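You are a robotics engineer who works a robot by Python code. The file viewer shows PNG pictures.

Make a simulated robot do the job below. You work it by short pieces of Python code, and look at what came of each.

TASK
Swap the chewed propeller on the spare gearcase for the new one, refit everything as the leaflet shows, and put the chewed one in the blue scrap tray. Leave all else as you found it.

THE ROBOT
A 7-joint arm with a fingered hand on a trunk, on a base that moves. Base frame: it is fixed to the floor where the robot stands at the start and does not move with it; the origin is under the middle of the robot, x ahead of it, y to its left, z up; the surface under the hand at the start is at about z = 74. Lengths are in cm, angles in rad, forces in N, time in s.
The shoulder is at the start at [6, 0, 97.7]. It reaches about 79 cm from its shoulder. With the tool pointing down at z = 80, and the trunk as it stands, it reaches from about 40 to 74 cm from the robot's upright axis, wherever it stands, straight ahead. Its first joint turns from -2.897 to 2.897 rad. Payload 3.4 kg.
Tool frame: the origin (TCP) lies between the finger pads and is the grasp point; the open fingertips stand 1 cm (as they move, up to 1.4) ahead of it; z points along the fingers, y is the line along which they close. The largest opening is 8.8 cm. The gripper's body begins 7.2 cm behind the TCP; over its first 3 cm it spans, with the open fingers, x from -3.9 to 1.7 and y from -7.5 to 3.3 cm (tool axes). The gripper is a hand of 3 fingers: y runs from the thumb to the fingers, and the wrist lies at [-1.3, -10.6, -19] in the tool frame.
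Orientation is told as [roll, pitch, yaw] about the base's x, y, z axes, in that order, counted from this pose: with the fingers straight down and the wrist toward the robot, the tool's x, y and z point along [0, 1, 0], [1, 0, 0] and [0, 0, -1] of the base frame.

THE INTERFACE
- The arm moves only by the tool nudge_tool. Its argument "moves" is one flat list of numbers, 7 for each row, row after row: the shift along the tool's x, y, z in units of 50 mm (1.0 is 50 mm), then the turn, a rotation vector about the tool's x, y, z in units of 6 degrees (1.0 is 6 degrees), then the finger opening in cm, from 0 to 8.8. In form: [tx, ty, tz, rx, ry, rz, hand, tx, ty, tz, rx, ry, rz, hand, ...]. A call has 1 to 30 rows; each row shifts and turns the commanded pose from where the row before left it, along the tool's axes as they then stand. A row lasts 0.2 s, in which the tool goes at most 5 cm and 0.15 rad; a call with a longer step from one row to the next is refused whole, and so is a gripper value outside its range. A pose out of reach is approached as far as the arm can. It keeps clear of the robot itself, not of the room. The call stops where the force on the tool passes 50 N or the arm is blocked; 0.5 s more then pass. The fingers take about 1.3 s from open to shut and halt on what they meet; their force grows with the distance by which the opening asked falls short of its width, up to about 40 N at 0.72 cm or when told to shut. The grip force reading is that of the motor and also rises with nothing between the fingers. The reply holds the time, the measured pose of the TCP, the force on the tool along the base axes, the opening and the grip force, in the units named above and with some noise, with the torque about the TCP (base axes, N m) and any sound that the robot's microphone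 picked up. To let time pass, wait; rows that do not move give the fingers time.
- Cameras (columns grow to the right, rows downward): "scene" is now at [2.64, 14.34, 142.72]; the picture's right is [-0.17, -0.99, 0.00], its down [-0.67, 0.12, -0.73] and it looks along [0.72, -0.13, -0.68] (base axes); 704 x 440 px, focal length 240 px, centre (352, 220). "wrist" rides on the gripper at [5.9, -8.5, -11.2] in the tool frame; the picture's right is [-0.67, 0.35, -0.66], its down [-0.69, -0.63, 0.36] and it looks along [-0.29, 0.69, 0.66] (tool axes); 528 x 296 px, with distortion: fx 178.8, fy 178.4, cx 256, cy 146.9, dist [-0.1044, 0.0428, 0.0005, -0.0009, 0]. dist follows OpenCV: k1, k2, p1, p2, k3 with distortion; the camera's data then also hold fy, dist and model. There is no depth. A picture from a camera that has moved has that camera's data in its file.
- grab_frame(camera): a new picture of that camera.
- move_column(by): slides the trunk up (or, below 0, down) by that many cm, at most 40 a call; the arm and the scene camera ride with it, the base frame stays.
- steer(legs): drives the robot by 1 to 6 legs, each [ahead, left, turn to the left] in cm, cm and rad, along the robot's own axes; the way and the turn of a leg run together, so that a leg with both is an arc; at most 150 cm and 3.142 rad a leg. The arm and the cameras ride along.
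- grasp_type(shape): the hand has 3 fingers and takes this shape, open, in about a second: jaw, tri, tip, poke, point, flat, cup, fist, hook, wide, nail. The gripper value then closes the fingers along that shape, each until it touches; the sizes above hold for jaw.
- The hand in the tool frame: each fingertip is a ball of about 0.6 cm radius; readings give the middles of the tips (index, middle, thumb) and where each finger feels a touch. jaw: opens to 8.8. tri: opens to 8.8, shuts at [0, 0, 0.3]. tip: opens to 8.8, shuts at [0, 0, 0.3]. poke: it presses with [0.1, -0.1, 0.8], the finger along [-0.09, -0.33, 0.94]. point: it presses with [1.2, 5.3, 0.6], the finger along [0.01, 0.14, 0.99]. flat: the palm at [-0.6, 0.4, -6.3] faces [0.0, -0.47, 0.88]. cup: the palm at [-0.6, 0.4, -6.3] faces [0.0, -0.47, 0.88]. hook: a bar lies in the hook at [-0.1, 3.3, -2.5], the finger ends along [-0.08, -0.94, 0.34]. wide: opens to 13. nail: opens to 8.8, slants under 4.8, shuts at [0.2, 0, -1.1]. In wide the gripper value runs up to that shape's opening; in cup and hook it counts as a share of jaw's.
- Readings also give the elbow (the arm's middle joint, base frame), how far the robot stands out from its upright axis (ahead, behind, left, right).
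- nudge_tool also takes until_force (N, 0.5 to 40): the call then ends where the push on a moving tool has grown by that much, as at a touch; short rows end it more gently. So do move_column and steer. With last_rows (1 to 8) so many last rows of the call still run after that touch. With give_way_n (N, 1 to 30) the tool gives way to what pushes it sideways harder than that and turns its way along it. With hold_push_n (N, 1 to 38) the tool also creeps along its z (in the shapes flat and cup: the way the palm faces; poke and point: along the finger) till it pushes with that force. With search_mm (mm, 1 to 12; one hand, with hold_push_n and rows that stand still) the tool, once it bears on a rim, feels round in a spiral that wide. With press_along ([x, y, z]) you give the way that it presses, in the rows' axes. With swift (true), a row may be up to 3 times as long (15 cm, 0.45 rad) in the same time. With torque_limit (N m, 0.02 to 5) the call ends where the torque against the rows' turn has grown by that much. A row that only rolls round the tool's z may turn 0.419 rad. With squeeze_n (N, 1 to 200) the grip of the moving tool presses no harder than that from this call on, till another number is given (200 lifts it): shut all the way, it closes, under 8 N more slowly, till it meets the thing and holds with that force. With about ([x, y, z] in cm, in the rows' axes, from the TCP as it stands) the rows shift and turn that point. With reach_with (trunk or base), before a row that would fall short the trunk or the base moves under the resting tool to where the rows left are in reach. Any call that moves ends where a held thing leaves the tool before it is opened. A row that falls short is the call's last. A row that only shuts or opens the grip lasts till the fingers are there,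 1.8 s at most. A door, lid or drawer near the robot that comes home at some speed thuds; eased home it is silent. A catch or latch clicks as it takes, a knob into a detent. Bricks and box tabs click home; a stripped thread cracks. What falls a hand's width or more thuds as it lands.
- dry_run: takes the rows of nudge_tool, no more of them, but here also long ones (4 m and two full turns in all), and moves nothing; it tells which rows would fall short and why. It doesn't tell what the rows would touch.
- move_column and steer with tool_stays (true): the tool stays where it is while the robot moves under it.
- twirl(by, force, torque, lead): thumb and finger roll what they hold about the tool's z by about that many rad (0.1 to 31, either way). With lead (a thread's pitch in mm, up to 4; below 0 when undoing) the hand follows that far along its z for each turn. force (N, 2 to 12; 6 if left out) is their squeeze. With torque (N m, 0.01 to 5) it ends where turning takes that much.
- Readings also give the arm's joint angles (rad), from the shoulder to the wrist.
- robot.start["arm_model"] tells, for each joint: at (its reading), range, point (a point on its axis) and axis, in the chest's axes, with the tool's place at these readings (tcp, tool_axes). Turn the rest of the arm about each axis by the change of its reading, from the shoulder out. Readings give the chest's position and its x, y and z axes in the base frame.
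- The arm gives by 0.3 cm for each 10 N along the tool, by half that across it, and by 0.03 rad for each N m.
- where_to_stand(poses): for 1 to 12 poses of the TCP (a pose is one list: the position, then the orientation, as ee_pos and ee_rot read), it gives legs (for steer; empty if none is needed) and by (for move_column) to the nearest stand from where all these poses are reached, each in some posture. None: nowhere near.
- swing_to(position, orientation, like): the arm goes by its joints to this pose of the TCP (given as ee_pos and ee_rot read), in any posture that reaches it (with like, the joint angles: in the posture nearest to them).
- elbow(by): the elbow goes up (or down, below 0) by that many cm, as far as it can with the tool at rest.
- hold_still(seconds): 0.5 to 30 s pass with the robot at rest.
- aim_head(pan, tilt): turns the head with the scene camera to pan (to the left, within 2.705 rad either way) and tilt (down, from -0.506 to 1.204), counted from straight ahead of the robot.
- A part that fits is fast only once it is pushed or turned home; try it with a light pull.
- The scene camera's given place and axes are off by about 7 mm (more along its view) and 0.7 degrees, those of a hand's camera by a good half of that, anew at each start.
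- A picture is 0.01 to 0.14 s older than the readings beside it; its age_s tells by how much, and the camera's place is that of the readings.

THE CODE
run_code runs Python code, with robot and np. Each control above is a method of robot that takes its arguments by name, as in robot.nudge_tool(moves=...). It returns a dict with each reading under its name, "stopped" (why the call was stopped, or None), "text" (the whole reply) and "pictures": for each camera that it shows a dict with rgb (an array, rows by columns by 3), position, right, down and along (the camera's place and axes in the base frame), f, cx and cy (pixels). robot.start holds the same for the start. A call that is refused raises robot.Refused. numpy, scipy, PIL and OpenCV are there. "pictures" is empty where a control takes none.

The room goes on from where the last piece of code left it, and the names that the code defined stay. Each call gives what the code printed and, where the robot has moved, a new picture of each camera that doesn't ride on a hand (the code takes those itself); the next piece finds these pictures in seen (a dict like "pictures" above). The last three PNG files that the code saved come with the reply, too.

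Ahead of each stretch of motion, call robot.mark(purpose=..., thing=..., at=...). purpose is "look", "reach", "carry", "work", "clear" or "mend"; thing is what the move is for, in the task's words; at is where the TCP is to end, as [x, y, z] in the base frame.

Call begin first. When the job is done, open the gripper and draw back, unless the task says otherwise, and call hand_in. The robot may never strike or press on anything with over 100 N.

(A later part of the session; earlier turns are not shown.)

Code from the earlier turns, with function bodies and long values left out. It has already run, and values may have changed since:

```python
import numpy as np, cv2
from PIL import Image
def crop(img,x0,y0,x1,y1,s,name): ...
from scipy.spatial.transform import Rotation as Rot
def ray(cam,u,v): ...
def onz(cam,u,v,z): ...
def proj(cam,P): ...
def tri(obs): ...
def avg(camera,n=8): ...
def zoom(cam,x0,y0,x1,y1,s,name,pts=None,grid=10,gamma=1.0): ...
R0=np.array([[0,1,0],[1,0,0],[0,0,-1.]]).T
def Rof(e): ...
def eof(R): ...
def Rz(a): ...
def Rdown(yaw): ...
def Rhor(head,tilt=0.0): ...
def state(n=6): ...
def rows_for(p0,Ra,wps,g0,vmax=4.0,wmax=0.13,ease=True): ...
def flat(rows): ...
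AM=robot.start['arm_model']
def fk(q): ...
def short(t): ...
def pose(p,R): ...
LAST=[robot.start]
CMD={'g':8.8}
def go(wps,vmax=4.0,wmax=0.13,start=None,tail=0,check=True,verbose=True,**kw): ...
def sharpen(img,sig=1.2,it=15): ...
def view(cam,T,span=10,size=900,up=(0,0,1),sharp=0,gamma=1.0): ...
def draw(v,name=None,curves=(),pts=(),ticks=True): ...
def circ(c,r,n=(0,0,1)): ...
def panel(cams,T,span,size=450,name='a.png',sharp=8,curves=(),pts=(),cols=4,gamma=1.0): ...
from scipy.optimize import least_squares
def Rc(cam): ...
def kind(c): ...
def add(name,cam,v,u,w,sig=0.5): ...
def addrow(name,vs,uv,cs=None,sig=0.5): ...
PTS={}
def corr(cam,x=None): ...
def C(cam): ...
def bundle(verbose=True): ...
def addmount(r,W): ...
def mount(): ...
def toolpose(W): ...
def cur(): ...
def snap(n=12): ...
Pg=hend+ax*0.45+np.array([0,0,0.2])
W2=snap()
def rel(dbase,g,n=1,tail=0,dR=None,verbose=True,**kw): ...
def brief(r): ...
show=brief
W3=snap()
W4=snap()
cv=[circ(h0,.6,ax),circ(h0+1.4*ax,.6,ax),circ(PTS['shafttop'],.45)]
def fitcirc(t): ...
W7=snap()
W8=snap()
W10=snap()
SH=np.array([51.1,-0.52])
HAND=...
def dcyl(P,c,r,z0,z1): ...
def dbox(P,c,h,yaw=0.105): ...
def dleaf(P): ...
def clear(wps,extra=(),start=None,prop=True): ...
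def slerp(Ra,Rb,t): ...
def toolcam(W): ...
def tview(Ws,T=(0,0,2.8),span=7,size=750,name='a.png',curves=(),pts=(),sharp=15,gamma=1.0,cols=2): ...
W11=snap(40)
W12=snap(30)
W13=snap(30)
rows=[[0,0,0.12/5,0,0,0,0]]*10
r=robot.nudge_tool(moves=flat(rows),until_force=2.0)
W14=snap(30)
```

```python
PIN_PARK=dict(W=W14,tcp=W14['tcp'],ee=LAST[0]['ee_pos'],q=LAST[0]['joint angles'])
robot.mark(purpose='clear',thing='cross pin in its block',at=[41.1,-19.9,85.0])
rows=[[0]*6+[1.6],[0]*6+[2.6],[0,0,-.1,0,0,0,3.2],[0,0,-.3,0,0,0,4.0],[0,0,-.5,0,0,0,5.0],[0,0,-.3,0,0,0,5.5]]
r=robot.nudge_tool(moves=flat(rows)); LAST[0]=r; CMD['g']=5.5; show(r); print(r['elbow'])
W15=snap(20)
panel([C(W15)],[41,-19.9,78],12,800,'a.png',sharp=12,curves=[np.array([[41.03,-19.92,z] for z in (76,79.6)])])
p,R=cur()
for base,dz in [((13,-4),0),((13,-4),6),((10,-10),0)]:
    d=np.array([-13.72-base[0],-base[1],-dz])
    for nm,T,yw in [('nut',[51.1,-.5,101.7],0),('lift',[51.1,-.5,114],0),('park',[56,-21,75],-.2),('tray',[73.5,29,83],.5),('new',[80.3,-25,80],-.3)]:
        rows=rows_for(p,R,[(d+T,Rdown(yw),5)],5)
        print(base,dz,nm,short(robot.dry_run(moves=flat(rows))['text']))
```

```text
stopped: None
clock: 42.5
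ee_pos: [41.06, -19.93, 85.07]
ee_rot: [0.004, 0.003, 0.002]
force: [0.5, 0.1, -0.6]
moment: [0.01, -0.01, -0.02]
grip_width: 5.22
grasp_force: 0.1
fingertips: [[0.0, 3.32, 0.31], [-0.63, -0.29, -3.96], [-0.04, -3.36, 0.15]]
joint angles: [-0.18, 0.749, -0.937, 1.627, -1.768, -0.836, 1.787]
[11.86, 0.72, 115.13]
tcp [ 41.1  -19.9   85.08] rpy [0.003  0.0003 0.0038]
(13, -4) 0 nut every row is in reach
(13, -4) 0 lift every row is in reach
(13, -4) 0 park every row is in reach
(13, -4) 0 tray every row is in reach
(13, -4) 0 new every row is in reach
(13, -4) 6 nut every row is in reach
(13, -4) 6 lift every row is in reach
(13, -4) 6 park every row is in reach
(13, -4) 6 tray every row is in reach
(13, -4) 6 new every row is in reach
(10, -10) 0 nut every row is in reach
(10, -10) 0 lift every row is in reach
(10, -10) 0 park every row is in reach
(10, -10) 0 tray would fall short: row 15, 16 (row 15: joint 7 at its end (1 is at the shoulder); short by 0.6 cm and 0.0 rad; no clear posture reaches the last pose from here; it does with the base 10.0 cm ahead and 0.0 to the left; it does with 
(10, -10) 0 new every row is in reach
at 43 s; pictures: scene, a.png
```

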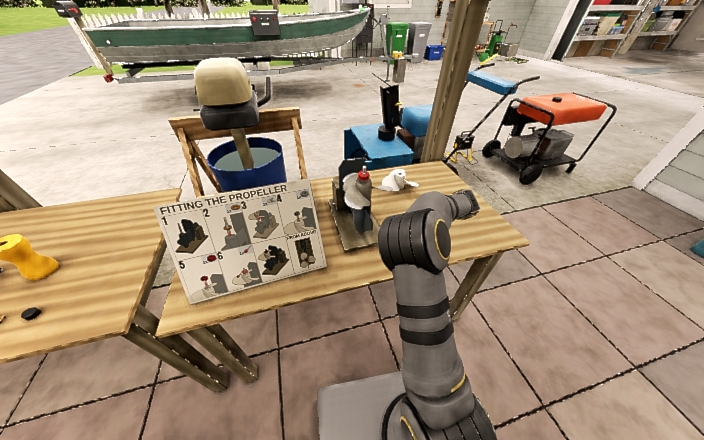

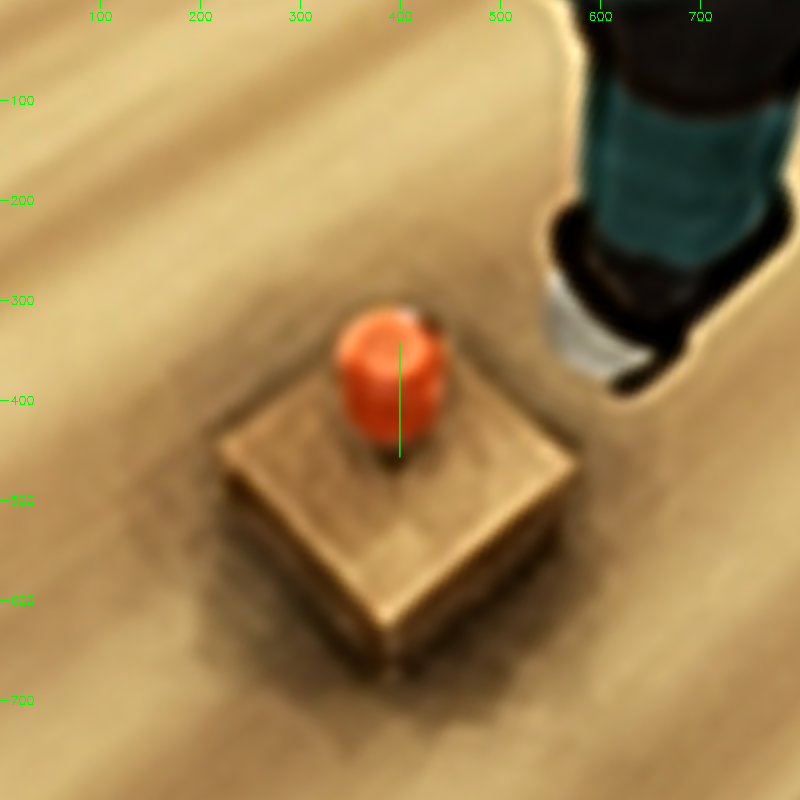

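```python
def chest():
    r=LAST[0]; return np.array(r['chest position'],float),np.array(r['chest axes'],float).T
def fkb(q,ch=None):
    c,A=chest() if ch is None else ch
    p,R,pts=fk(q); return c+A@p,A@R,c+pts@A.T
def ik(P,R,like,ch=None,w=0.02):
    lo=np.array(AM['range'])[:,0];hi=np.array(AM['range'])[:,1]
    def f(q):
        p,Rq,_=fkb(q,ch); return np.r_[(p-P),30*Rot.from_matrix(Rq@R.T).as_rotvec(),w*(q-like)]
    s=least_squares(f,np.clip(like,lo+.01,hi-.01),bounds=(lo,hi)); return s.x,np.linalg.norm(s.fun[:6])
q0=np.array(LAST[0]['joint angles']); print(fkb(q0)[0])
Tq=np.array([24.4,3.5,111.0])
q1,e=ik(Tq,R0,np.array([0,-.3,0,1.8,0,1.1,0.])); print(q1.round(2),e)
for t in np.linspace(0,1,11):
    p,R,pts=fkb(q0+(q1-q0)*t); m={}
    for c,rr in HAND+[([0,3.3,.3],1),([0,-3.3,.3],1)]:
        P=p+R@np.array(c,float)
        for n,d in dict(case=dbox(P,[58,0.2,84],[16,3,9]),prop=dcyl(P,SH,9.3,92,104.5),leaf=dleaf(P),pin=dcyl(P,np.array([41,-20]),2.5,74,80)).items(): m[n]=round(min(m.get(n,99),float(d-rr)),1)
    print(round(t,1),p.round(1),R[:,2].round(2),m)
```

```text
[ 41.17371056 -19.92710453  85.2189168 ]
[-0.   -0.47  0.06  1.91 -0.02  1.05  0.07] 6.6132832872721634e-06
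0.0 [ 41.2 -19.9  85.2] [-0.  0. -1.] {'case': 11.3, 'prop': 9.3, 'leaf': 25.5, 'pin': 3.4}
0.1 [ 45.2 -19.9  89.9] [ 0.23 -0.06 -0.97] {'case': 10.1, 'prop': 8.3, 'leaf': 24.2, 'pin': 7.8}
0.2 [ 47.4 -20.1  94.8] [ 0.38 -0.13 -0.92] {'case': 10.1, 'prop': 6.8, 'leaf': 23.1, 'pin': 12.3}
0.3 [ 47.9 -20.3  99.4] [ 0.46 -0.2  -0.87] {'case': 11.4, 'prop': 5.5, 'leaf': 22.1, 'pin': 16.6}
0.4 [ 47. -20. 103.] [ 0.48 -0.25 -0.84] {'case': 13.6, 'prop': 5.3, 'leaf': 21.4, 'pin': 20.0}
0.5 [ 45.  -18.7 105.6] [ 0.44 -0.26 -0.86] {'case': 16.0, 'prop': 6.9, 'leaf': 20.7, 'pin': 22.7}
0.6 [ 42.3 -16.2 107.4] [ 0.39 -0.23 -0.89] {'case': 15.7, 'prop': 7.3, 'leaf': 20.1, 'pin': 24.8}
0.7 [ 39.  -12.4 108.6] [ 0.31 -0.17 -0.94] {'case': 15.9, 'prop': 6.9, 'leaf': 19.9, 'pin': 27.2}
0.8 [ 35.   -7.6 109.5] [ 0.21 -0.1  -0.97] {'case': 16.6, 'prop': 7.2, 'leaf': 20.9, 'pin': 29.8}
0.9 [ 30.1  -2.1 110.3] [ 0.11 -0.03 -0.99] {'case': 18.5, 'prop': 9.4, 'leaf': 18.1, 'pin': 33.5}
1.0 [ 24.4   3.5 111. ] [-0. -0. -1.] {'case': 21.7, 'prop': 14.7, 'leaf': 16.2, 'pin': 38.3}
at 43 s; pictures: none, as the robot has not moved
```

```python
robot.mark(purpose='reach',thing='red propeller nut',at=[51.1,-0.5,111.0])
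r=robot.swing_to(position=list(map(float,Tq)),orientation=[0,0,0],like=list(map(float,q1))); LAST[0]=r; show(r)
if r['stopped'] is None and r['ee_pos'][2]>109:
    r=robot.steer(legs=[[26.7,-4,0]]); LAST[0]=r; print(r['stopped']); print(r['text'])
W16=snap(20); S16=avg('scene',4)
zoom(W16,0,0,528,296,2.5,'b.png',grid=20)
panel([C(W16),C(S16)],[51.1,-.5,101],12,850,'a.png',sharp=15,curves=[cv[2]],cols=2,gamma=.8)
```

```text
stopped: None
clock: 45.8
ee_pos: [24.4, 3.56, 110.97]
ee_rot: [0.003, -0.004, 0.005]
force: [0.7, -0.8, -0.2]
moment: [-0.02, 0.02, 0.03]
grip_width: 5.26
grasp_force: 0.0
fingertips: [[0.0, 3.32, 0.31], [-0.63, -0.29, -3.96], [-0.04, -3.36, 0.15]]
joint angles: [-0.014, -0.464, 0.052, 1.904, -0.017, 1.052, 0.072]
stopped in leg 1: the robot was blocked (the scanner: something stands in the base's way); the commanded pose is now the measured one
clock: 52.1
ee_pos: [49.27, -0.27, 111.02]
ee_rot: [0.001, -0.001, 0.001]
force: [-0.4, 0.6, 0.5]
moment: [-0.02, -0.01, -0.04]
grip_width: 5.26
grasp_force: 0.0
shape: tip
fingertips: [[0.0, 3.32, 0.31], [-0.63, -0.29, -3.96], [-0.04, -3.36, 0.15]]
joint angles: [-0.014, -0.463, 0.051, 1.901, -0.017, 1.058, 0.068]
elbow: [8.57, -3.28, 122.42]
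trunk travel left (down, up): [-45.0, 14.0]
robot x, y, heading: [11.07, -3.7, -0.005]
stands out: [43.0, 26.5, 25.4, 25.4]
chest position: [10.89, -3.58, 97.57]
chest axes: [[1.0, 0.0, 0.0008], [0.0, 1.0, -0.0006], [-0.0008, 0.0006, 1.0]]
head pan, tilt: [-0.173, 0.75]
stops so far: 1
stopped in leg 1: the robot was blocked (the scanner: something stands in the base's way); the commanded pose is now the measured one
tcp [ 49.33  -0.29 111.01] rpy [0.0012 0.0004 0.0015]
at 52 s; pictures: scene, b.png, a.png
```

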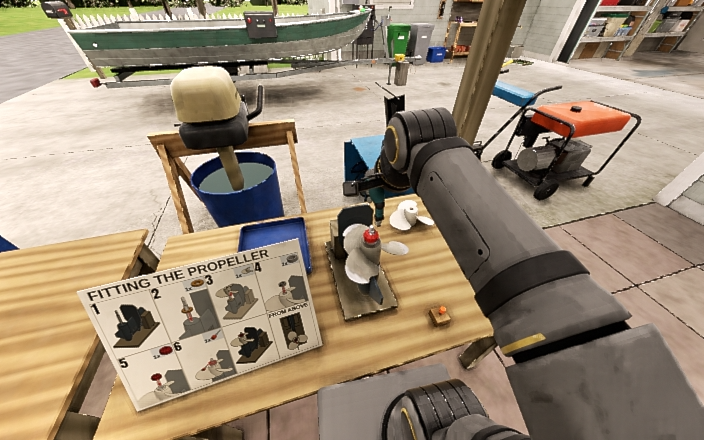

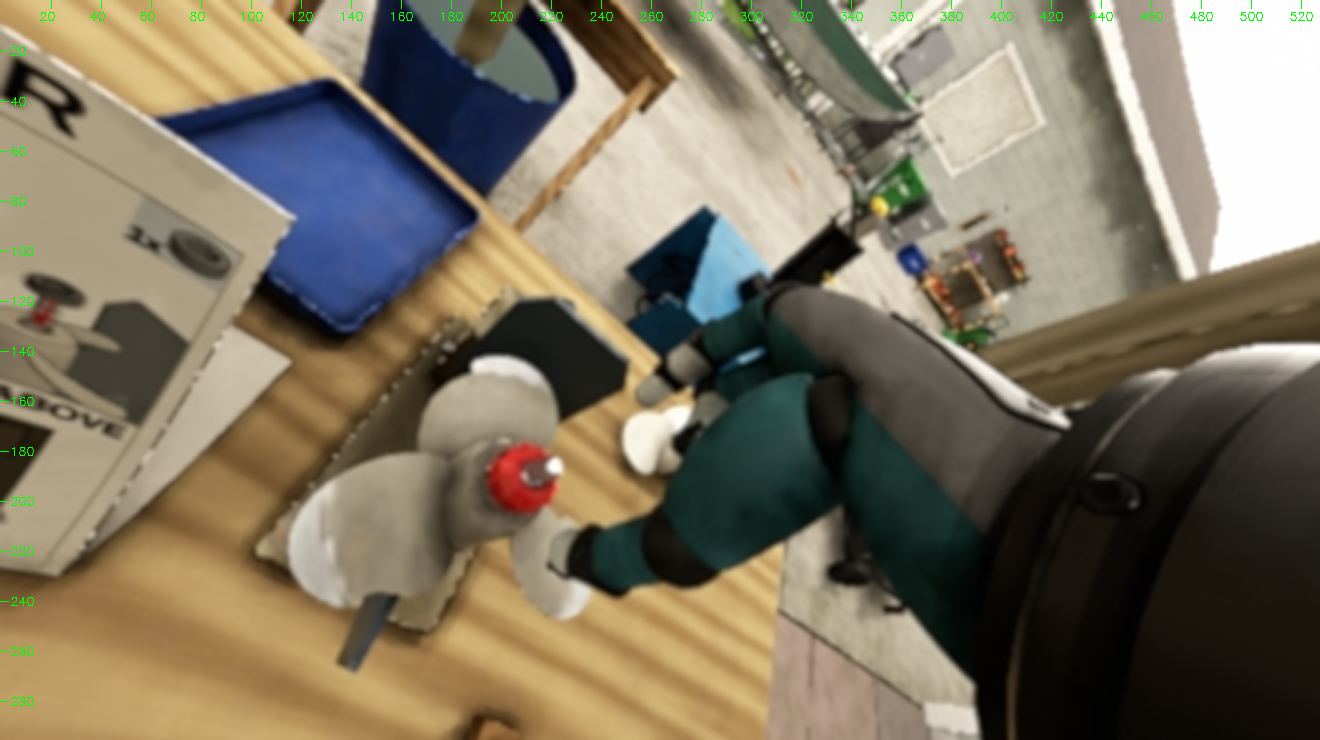

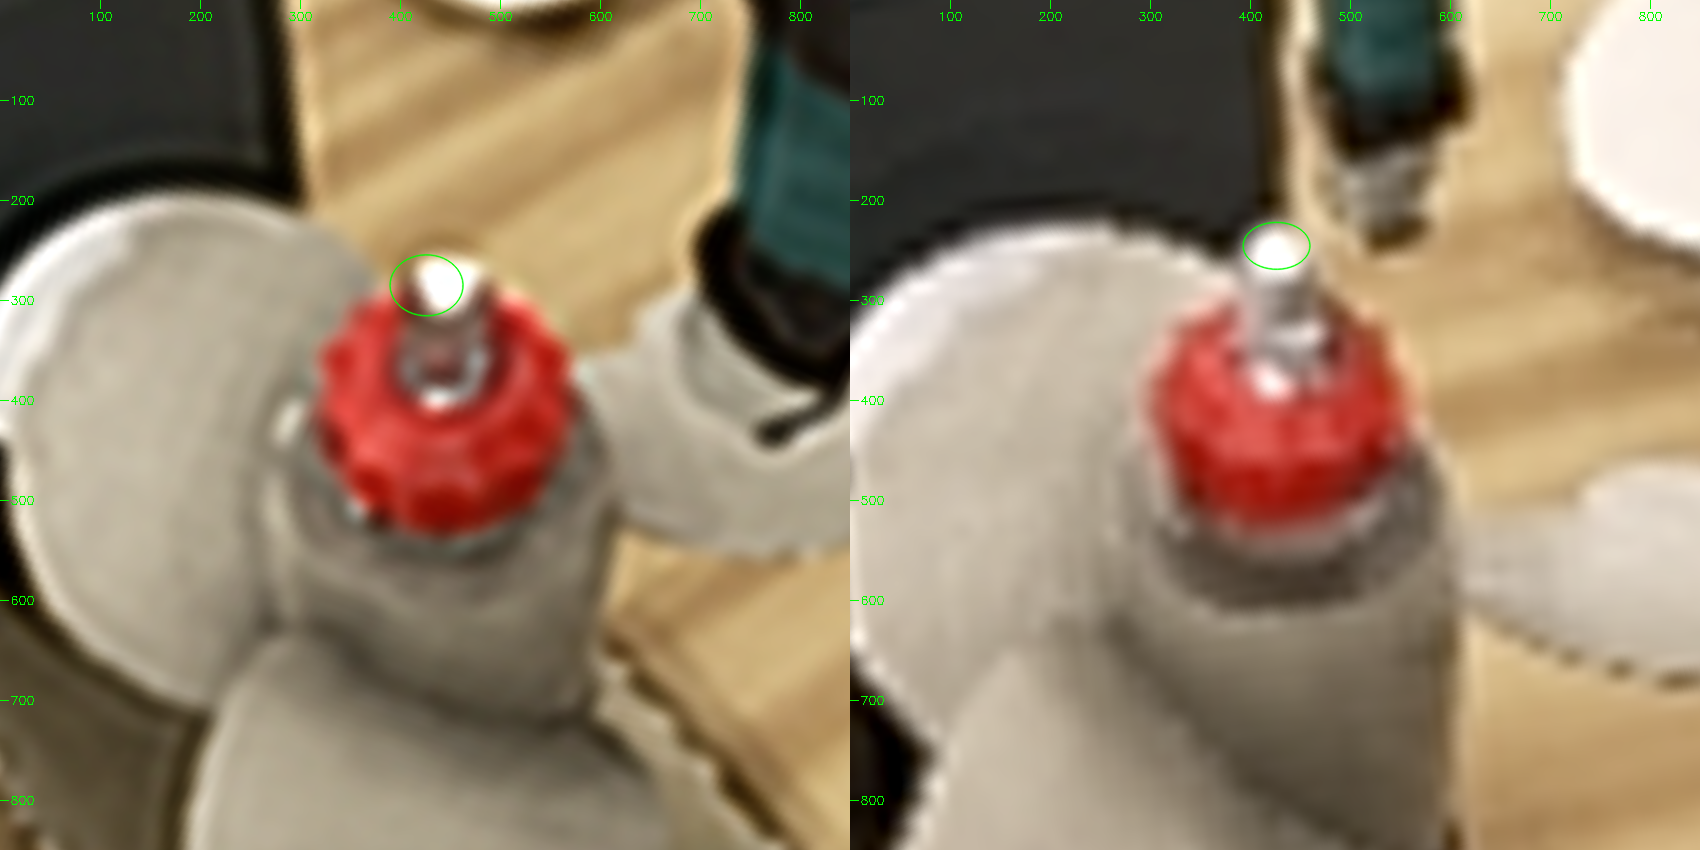

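```python
S16=avg('scene',12)
src=np.float32([[78,290],[299,238],[324,346],[137,411]]); dst=np.float32([[0,0],[1500,0],[1500,950],[0,950]])
Image.fromarray(cv2.warpPerspective(S16['rgb'],cv2.getPerspectiveTransform(src,dst),(1500,950),flags=cv2.INTER_CUBIC)).save('b.png')
va=view(W16,[51.1,-.5,102],7,800,sharp=15); vs=view(S16,[51.1,-.5,102],7,800)
Image.fromarray(np.hstack([draw(va),draw(vs)])).save('a.png')
zoom(S16,380,190,445,245,16,'c.png')
```

```text
at 52 s; pictures: b.png, a.png, c.png
```

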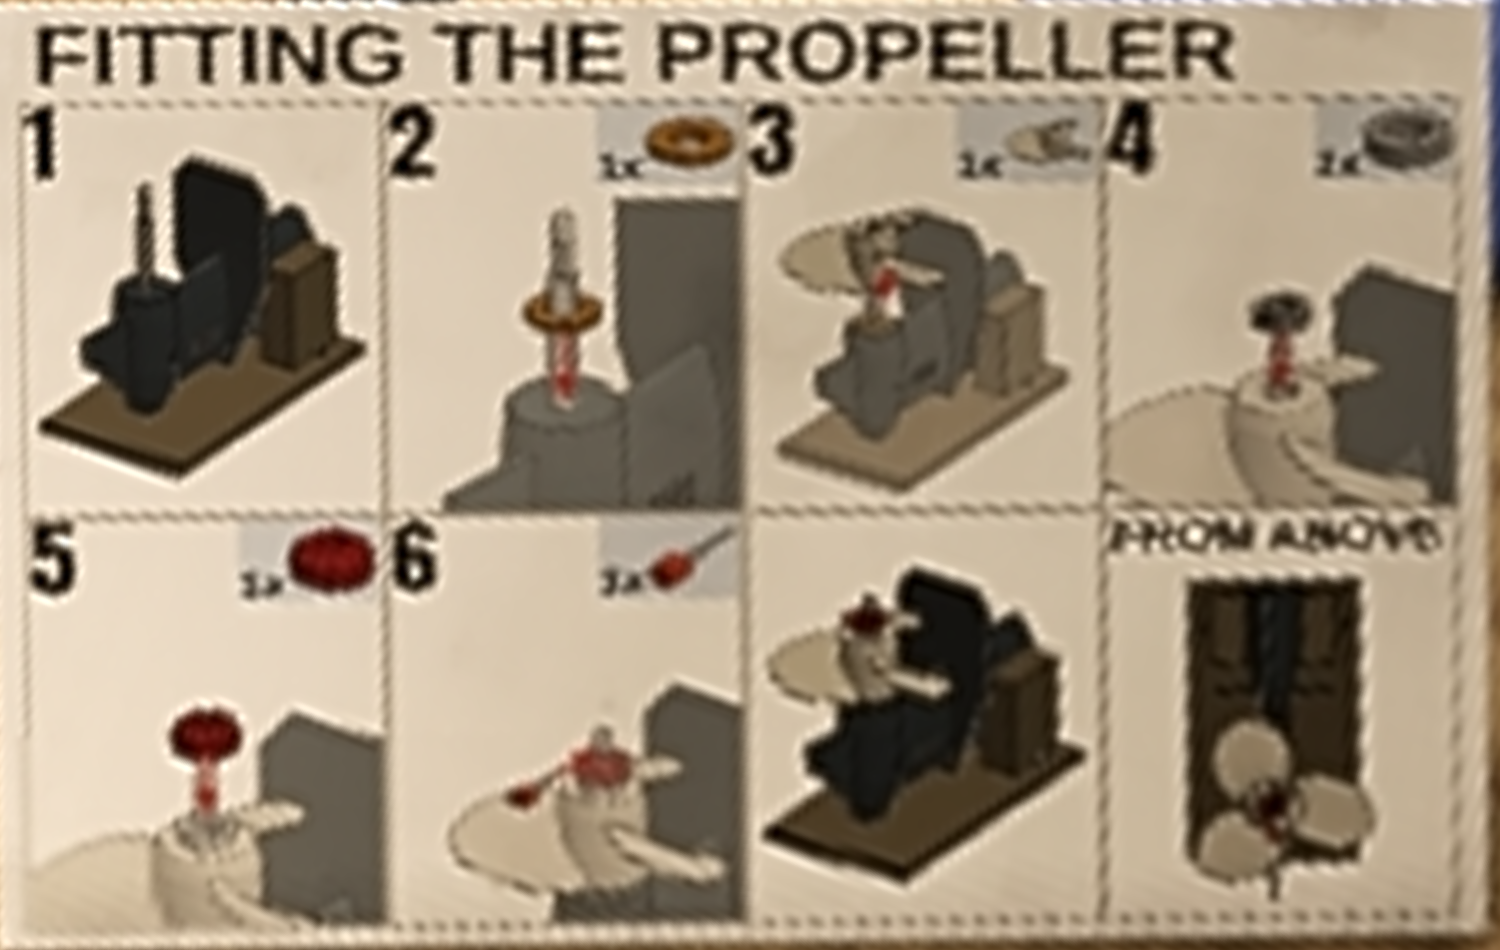

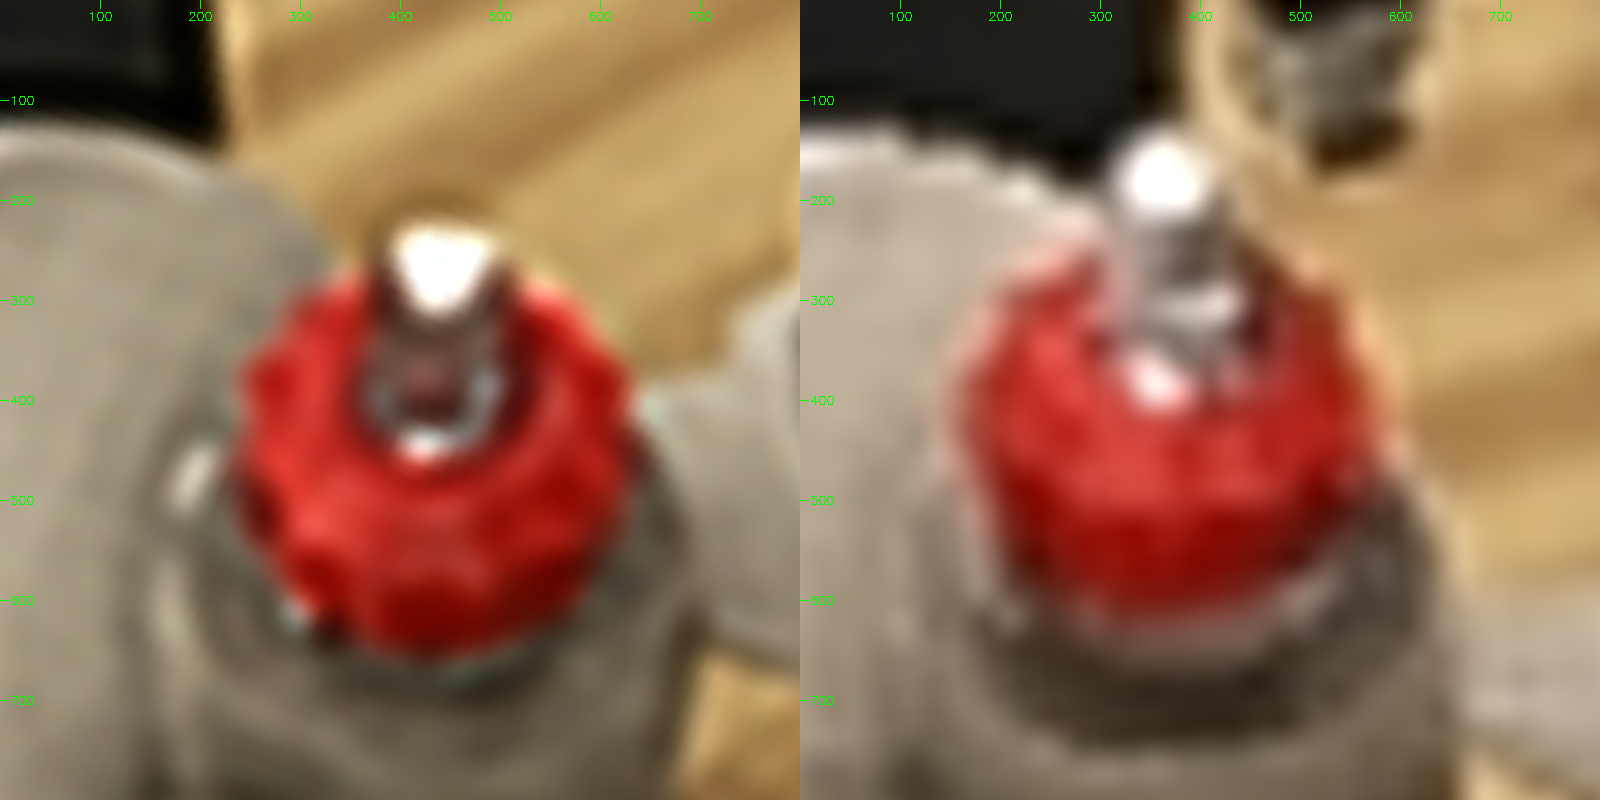

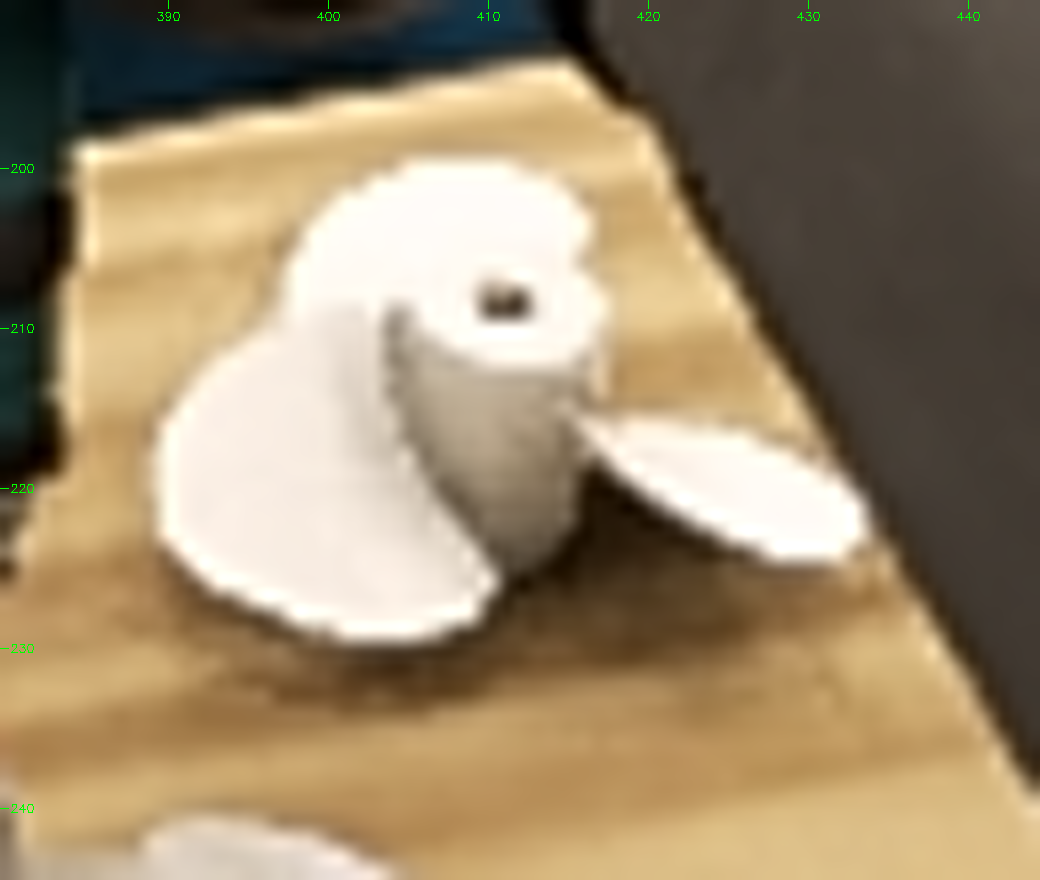

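```python
add('shafttop',W16,va,440,268,.7); add('shafttop',S16,vs,363,180,.4)
add('newhole',S16,S16,411,208.3,.3)
vq=view(W2,[80.3,-25,81.3],10,400); 
for W,vv_,uv in [(W2,view(C(W2),Pg+[1.0,0,0],7,750),(555,565)),(W8,view(C(W8),Pg+[1.0,0,0],7,750),(555,579))]:
    px=proj(C(W),ray(vv_,*uv)[0]+40*ray(vv_,*uv)[1])[0]; add('newhole',W,W,px[0],px[1],.5)
for W,uv in [(W2,(240,238)),(W3,None),(W7,(250,230)),(W8,(240,241))]:
    if uv is None: continue
    vv_=view(C(W),Pg+[1.0,0,0],7,750); o,d=ray(vv_,*uv); px=proj(C(W),o+18*d)[0]; add('shafttop',W,W,px[0],px[1],1.0)
bundle()
SH=PTS['shafttop'][:2].copy()
def ring(z,r,c=None): return circ([*(SH if c is None else c),z],r)
stack=[ring(104.5,.45),ring(102.55,.6),ring(102.3,1.65),ring(101.1,1.65),(ring(100.2,1.4),(255,255,0)),(ring(100.2,2.05),(0,255,255))]
panel([C(W16),C(S16),C(W10),C(W4)],[*SH,101.5],8,750,'a.png',sharp=15,curves=stack,cols=2,gamma=.7)
```

```text
w [ 0.0519 -0.4042  0.0447 -0.0084  0.0066 -0.0001] [0.0817 0.0768 0.2521 0.0016 0.0015 0.0031]
s [ 0.1562 -0.2224  0.787  -0.0081  0.0048  0.0014] [0.1994 0.146  0.3811 0.0022 0.0028 0.0041]
greenlabel [ 704.76 -230.79   65.48] [69.95 24.4   6.59] [0.2, 0.5, 0.1, 0.2]
greylabel [ 717.05 -296.5    64.45] [73.32 31.93  6.83] [0.1, 0.2, 0.2, 0.1]
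bluebin [ 748.35 -352.85   22.12] [87.55 43.21 12.79] [0.1, 0.1, 0.2, 0.2]
rust [547.76 -98.98  -0.7 ] [45.99  9.39 11.2 ] [0.1, 0.1, 0.1, 0.2]
yellow [177.54 -56.05  79.98] [7.08 2.79 2.17] [0.4, 0.3, 0.6, 0.5]
bluecorner [147.8  -61.94  53.42] [6.83 3.65 3.77] [0.3, 0.3, 0.4]
bluecorner2 [147.96 -29.46  51.52] [9.45 2.54 5.73] [0.3, 0.2, 0.2]
newhole [ 80.72 -25.1   81.09] [0.67 0.41 0.49] [0.1, 0.2, 0.4, 0.1, 0.4, 0.4]
shafttop [ 50.94  -0.54 104.64] [0.19 0.15 0.16] [0.2, 0.4, 0.1, 0.1, 0.7, 0.2, 0.3, 0.7, 0.5]
hend [ 47.21  -0.93 103.67] [0.23 0.15 0.18] [0.2, 0.1, 0.3, 0.1]
block [ 40.89 -19.79  76.33] [0.32 0.26 0.72] [0.1, 0.2, 0.1]
baseR [45.64 -8.81 75.53] [0.5  0.35 0.99] [0.4, 0.1, 0.3]
plateL1 [62.72  5.71 98.12] [0.89 0.19 0.44] [0.4, 0.3, 0.2]
plateL2 [ 63.65   3.89 100.34] [0.84 0.21 0.39] [0.4, 0.9, 0.7]
tip10 [ 42.16  -4.33 104.44] [0.17 0.13 0.11] [0.1]
tip11 [ 42.1   -4.27 103.04] [0.17 0.13 0.12] [0.1]
tip12 [ 41.36   1.09 103.91] [0.22 0.14 0.15] [0.6, 0.6]
bcN [ 38.65 -18.02  76.24] [0.36 0.3  1.05] [0.2, 1.1, 0.3]
bcL [ 42.81 -17.61  75.94] [0.53 0.29 1.05] [0.4, 0.8, 0.5]
bcR [ 38.81 -21.79  76.93] [0.5  0.62 1.44] [0.6, 0.9, 0.4]
at 52 s; pictures: a.png
```

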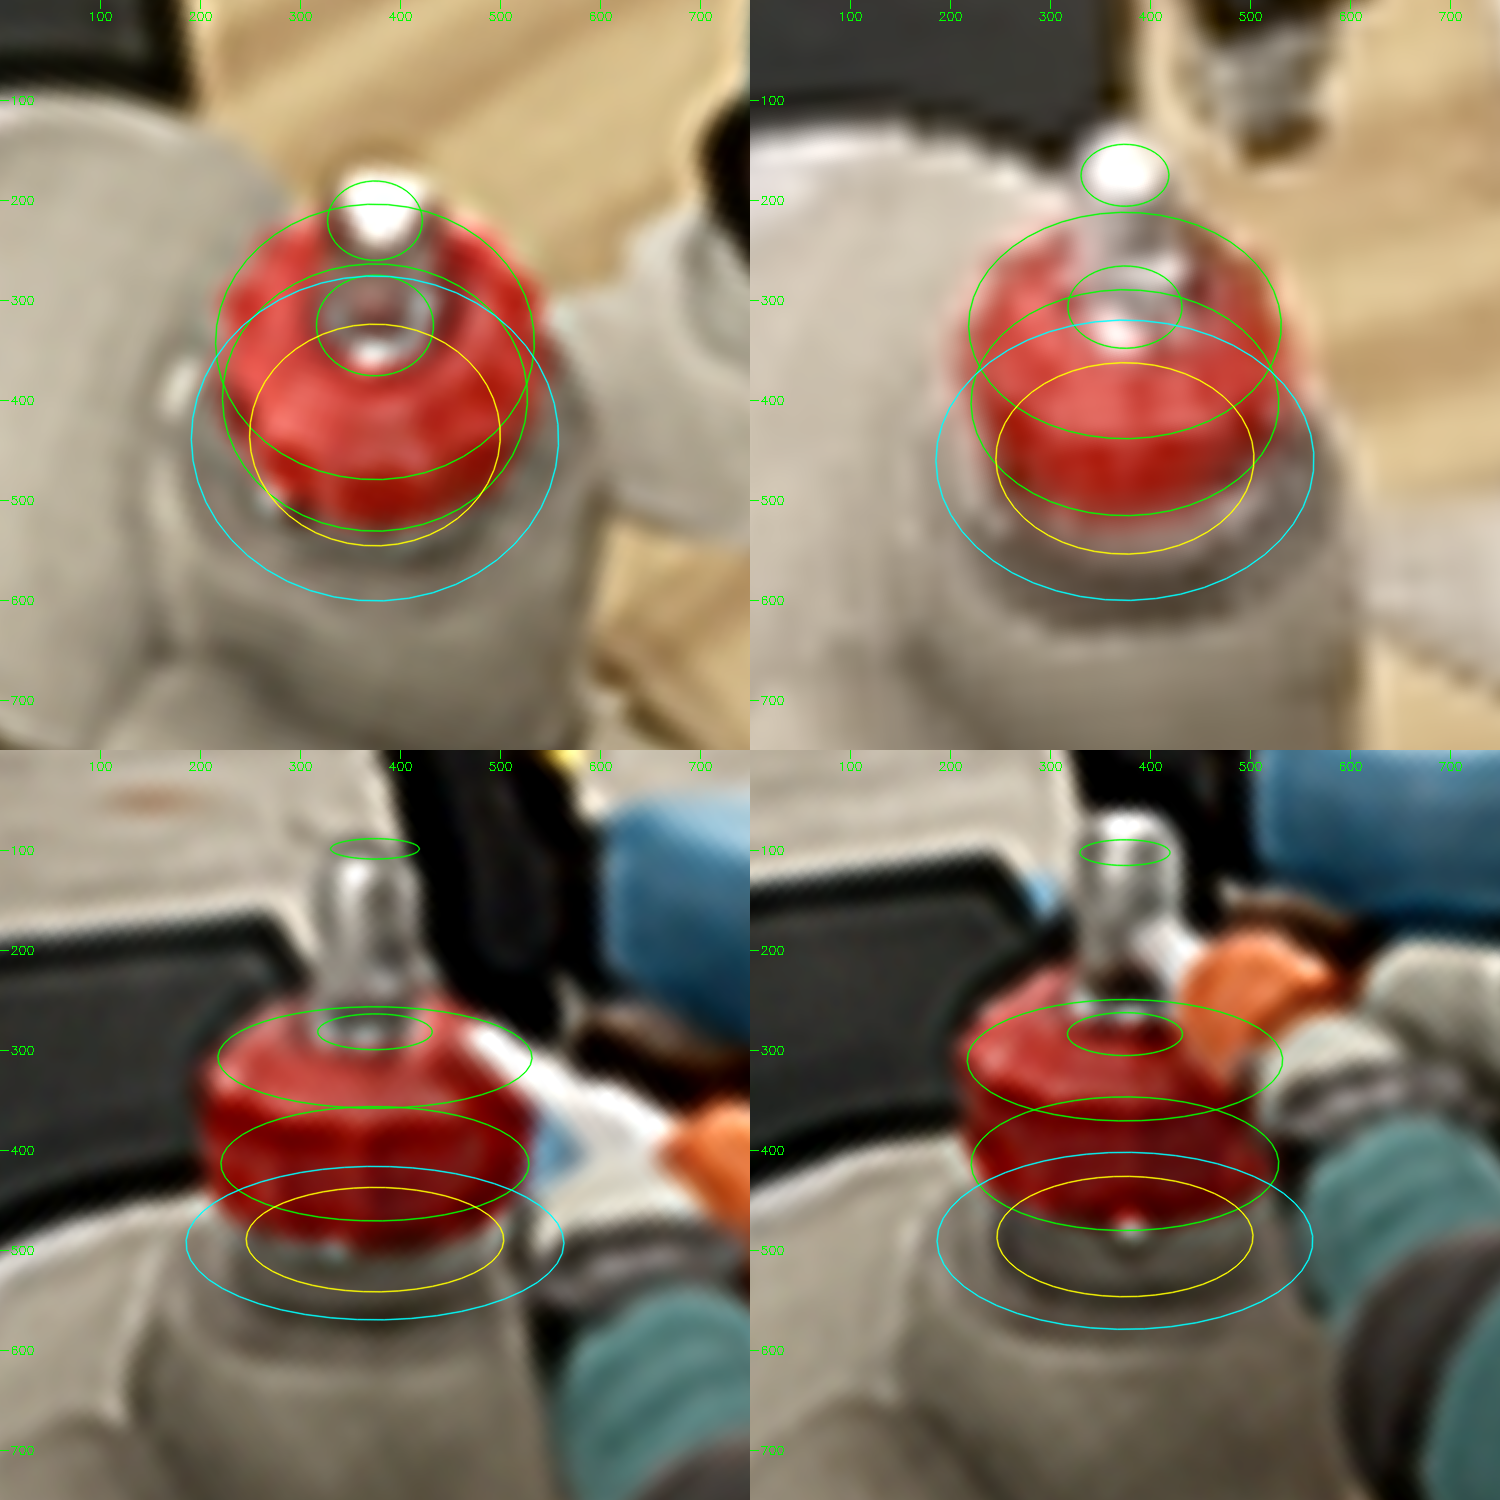

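```python
SH=np.array([50.97,-0.54])
robot.mark(purpose='reach',thing='red propeller nut',at=[51.0,-0.54,102.0])
r=go([([51.0,-0.54,106],R0,5.0),([51.0,-0.54,102.0],R0,5.0)],vmax=1.8,until_force=4)
W17=snap(20); S17=avg('scene',4)
p,R=W17['tcp']; tips=[p+R@t for t in W17['tips']]
stack=[ring(104.6,.45),ring(102.2,1.7),ring(101.05,1.7),(ring(100.0,1.5),(255,255,0)),(ring(100.0,2.1),(0,255,255))]
panel([C(W17),C(S17)],[*SH,102],11,850,'a.png',sharp=15,curves=stack,cols=2,gamma=.8,pts=tips)
```

```text
stopped: stopped in row 7: the force on the tool changed by as much as was asked; the commanded pose now lies on the row's line, as far along as the tool got
clock: 56.7
ee_pos: [50.86, -0.62, 102.43]
ee_rot: [0.001, -0.001, 0.001]
force: [-1.2, -1.7, 2.1]
moment: [0.04, -0.07, 0.0]
grip_width: 5.04
grasp_force: 0.2
fingertips: [[-0.02, 3.08, 0.29], [-0.63, -0.29, -3.96], [0.07, -3.16, 0.2]]
touch: [-, [-0.43, 0.23, -2.08], -]
joint angles: [-0.012, -0.435, 0.047, 2.157, -0.019, 0.773, 0.068]
stops so far: 1
stopped in row 7: the force on the tool changed by as much as was asked; the commanded pose now lies on the row's line, as far along as the tool got
tcp [ 50.94  -0.47 102.46] rpy [ 0.0028 -0.0023  0.0031]
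at 57 s; pictures: scene, a.png
```

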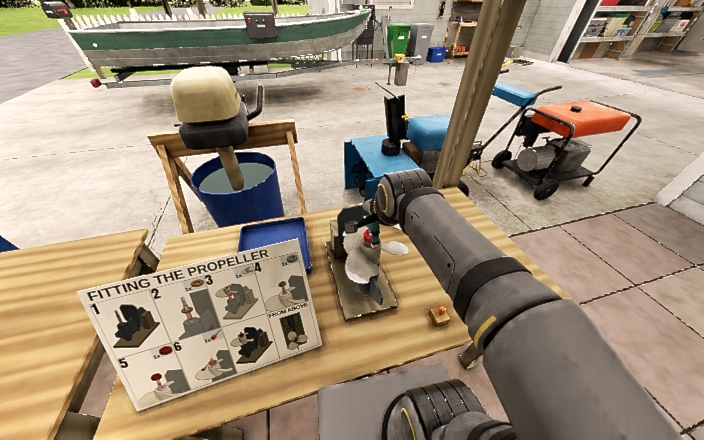

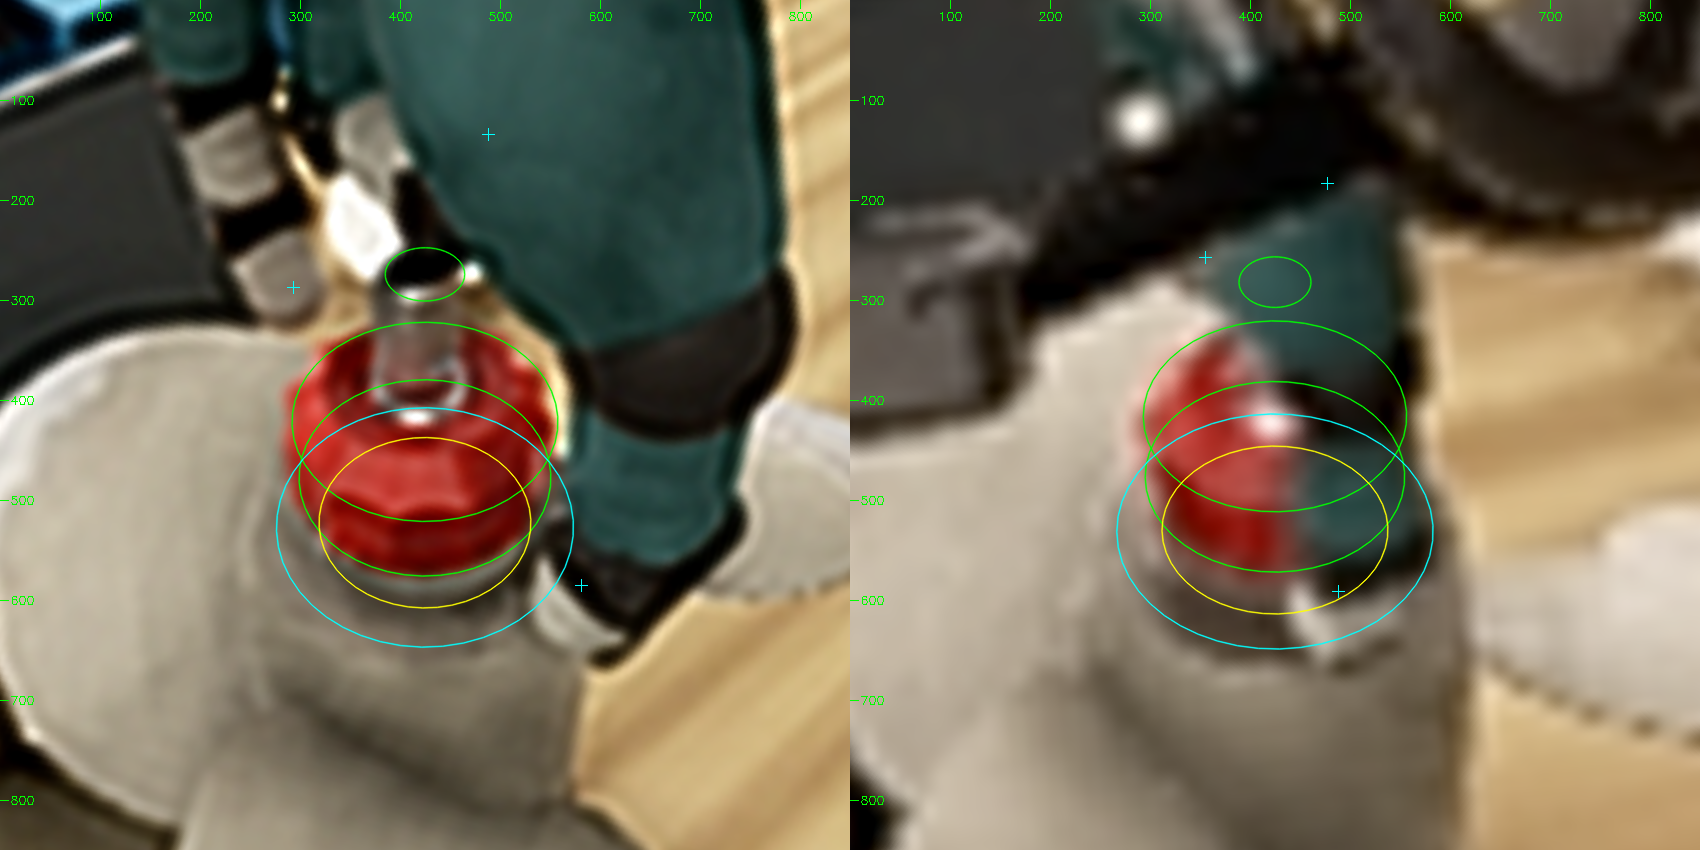

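```python
robot.mark(purpose='reach',thing='red propeller nut',at=[51.0,-0.62,101.95])
p,R=cur()
Rn=Rot.from_euler('x',0.10).as_matrix()@R0
r=go([(p+[0.1,-0.07,0.05],Rot.from_euler('x',0.10).as_matrix()@R,4.3),(p+[0.1,-0.07,-0.48],Rot.from_euler('x',0.10).as_matrix()@R,4.3)],vmax=.25,wmax=.04,until_force=4,tail=2)
W18=snap(20)
p,R=W18['tcp']; tips=[p+R@t for t in W18['tips']]
panel([C(W17),C(W18)],[*SH,102],9,850,'a.png',sharp=15,curves=stack,cols=2,gamma=.8,pts=tips)
```

```text
stopped: None
clock: 58.4
ee_pos: [51.03, -0.74, 102.05]
ee_rot: [0.096, -0.004, 0.003]
force: [1.7, -2.3, 2.3]
mean force: [0.82, -1.83, 2.79]
moment: [0.04, 0.05, 0.0]
grip_width: 4.37
grasp_force: 0.0
fingertips: [[-0.09, 2.66, 0.3], [-0.63, -0.29, -3.96], [0.03, -2.85, 0.25]]
touch: [-, [-0.34, 0.04, -2.27], -]
joint angles: [-0.049, -0.429, -0.042, 2.173, 0.086, 0.749, -0.007]
stops so far: 1
tcp [ 51.14  -0.48 102.07] rpy [ 0.0973 -0.0031  0.003 ]
at 58 s; pictures: scene, a.png
```

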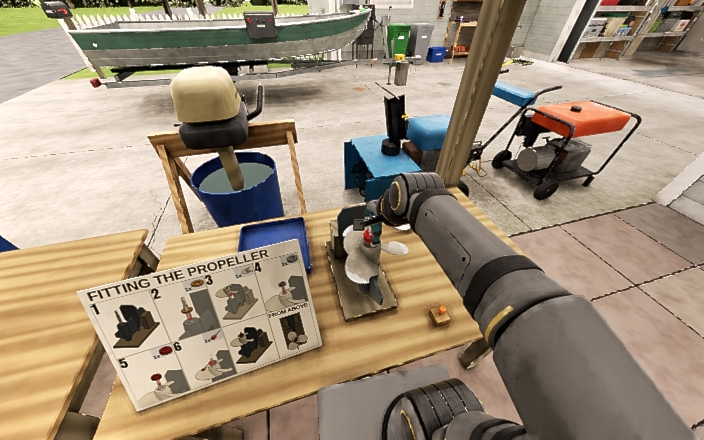

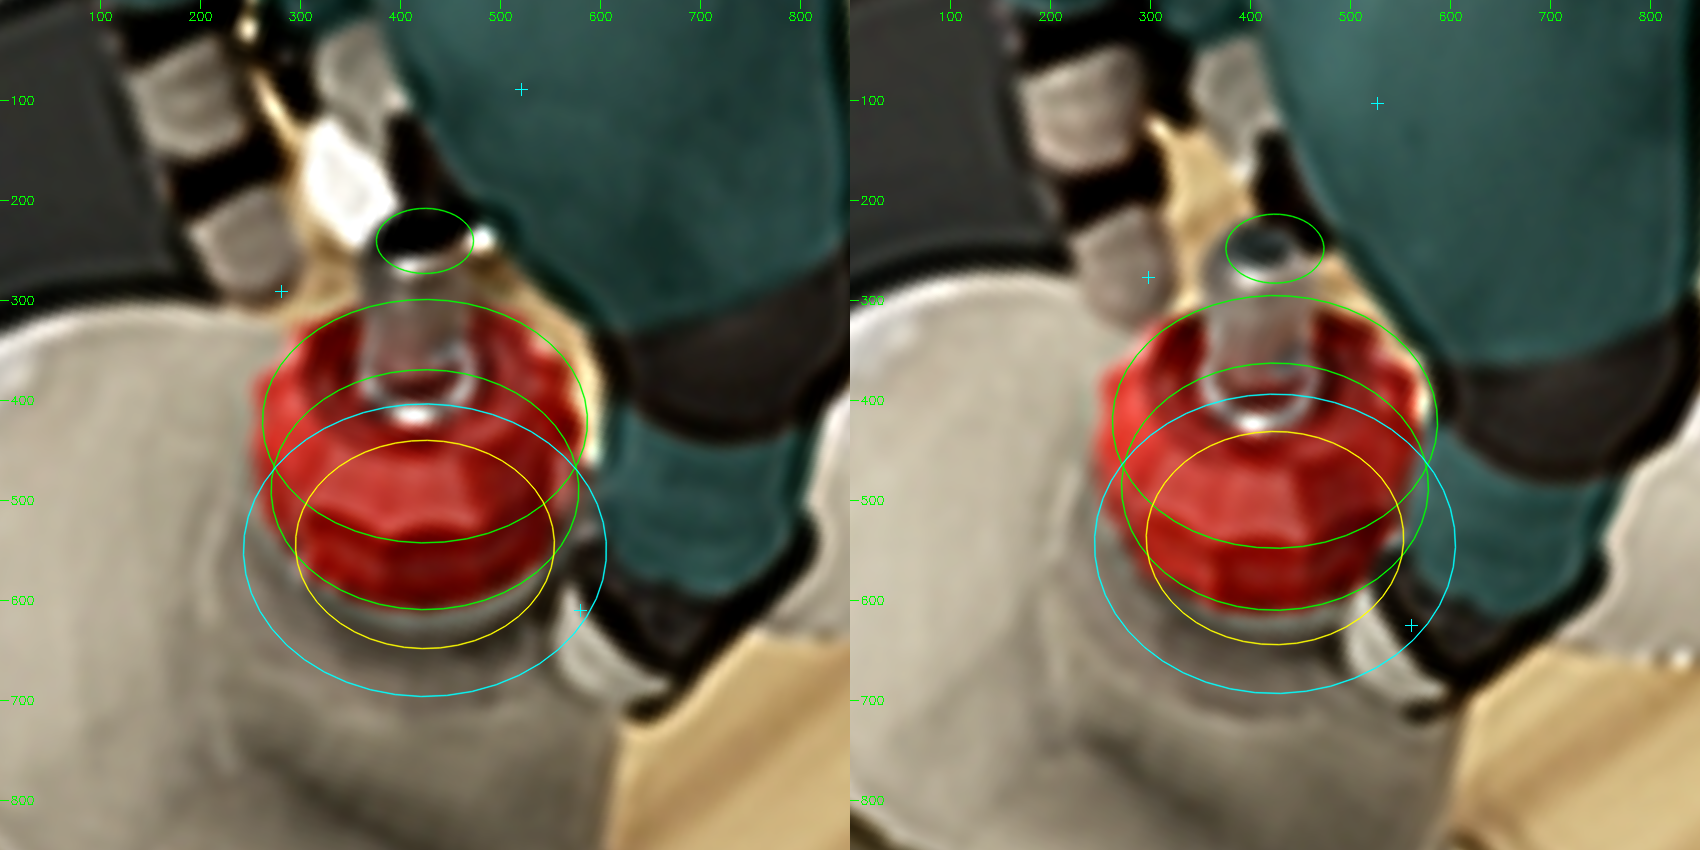

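```python
robot.mark(purpose='work',thing='unscrew the red propeller nut',at=[51.0,-0.62,102.2])
r=robot.twirl(by=-3.14,force=10,lead=-2); LAST[0]=r; show(r)
W19=snap(20)
p,R=W19['tcp']; tips=[p+R@t for t in W19['tips']]
panel([C(W18),C(W19)],[*SH,102],9,850,'a.png',sharp=15,curves=stack,cols=2,gamma=.8,pts=tips)
```

```text
stopped: None
clock: 98.3
ee_pos: [51.57, -1.89, 102.5]
ee_rot: [0.031, 0.084, -1.07]
force: [0.0, 0.5, 0.2]
mean force: [0.35, -0.5, 4.61]
moment: [0.01, 0.03, -0.01]
grip_width: 6.31
grasp_force: 0.0
fingertips: [[0.0, 3.81, 0.31], [-0.63, -0.29, -3.96], [-0.07, -3.86, 0.18]]
joint angles: [0.456, -0.237, 0.646, 1.915, -0.405, 1.234, 1.372]
stops so far: 1
fingers rolled: -3.124
strokes: 3
tcp [ 51.6   -1.89 102.58] rpy [ 0.0326  0.0826 -1.0695]
at 98 s; pictures: scene, a.png
```

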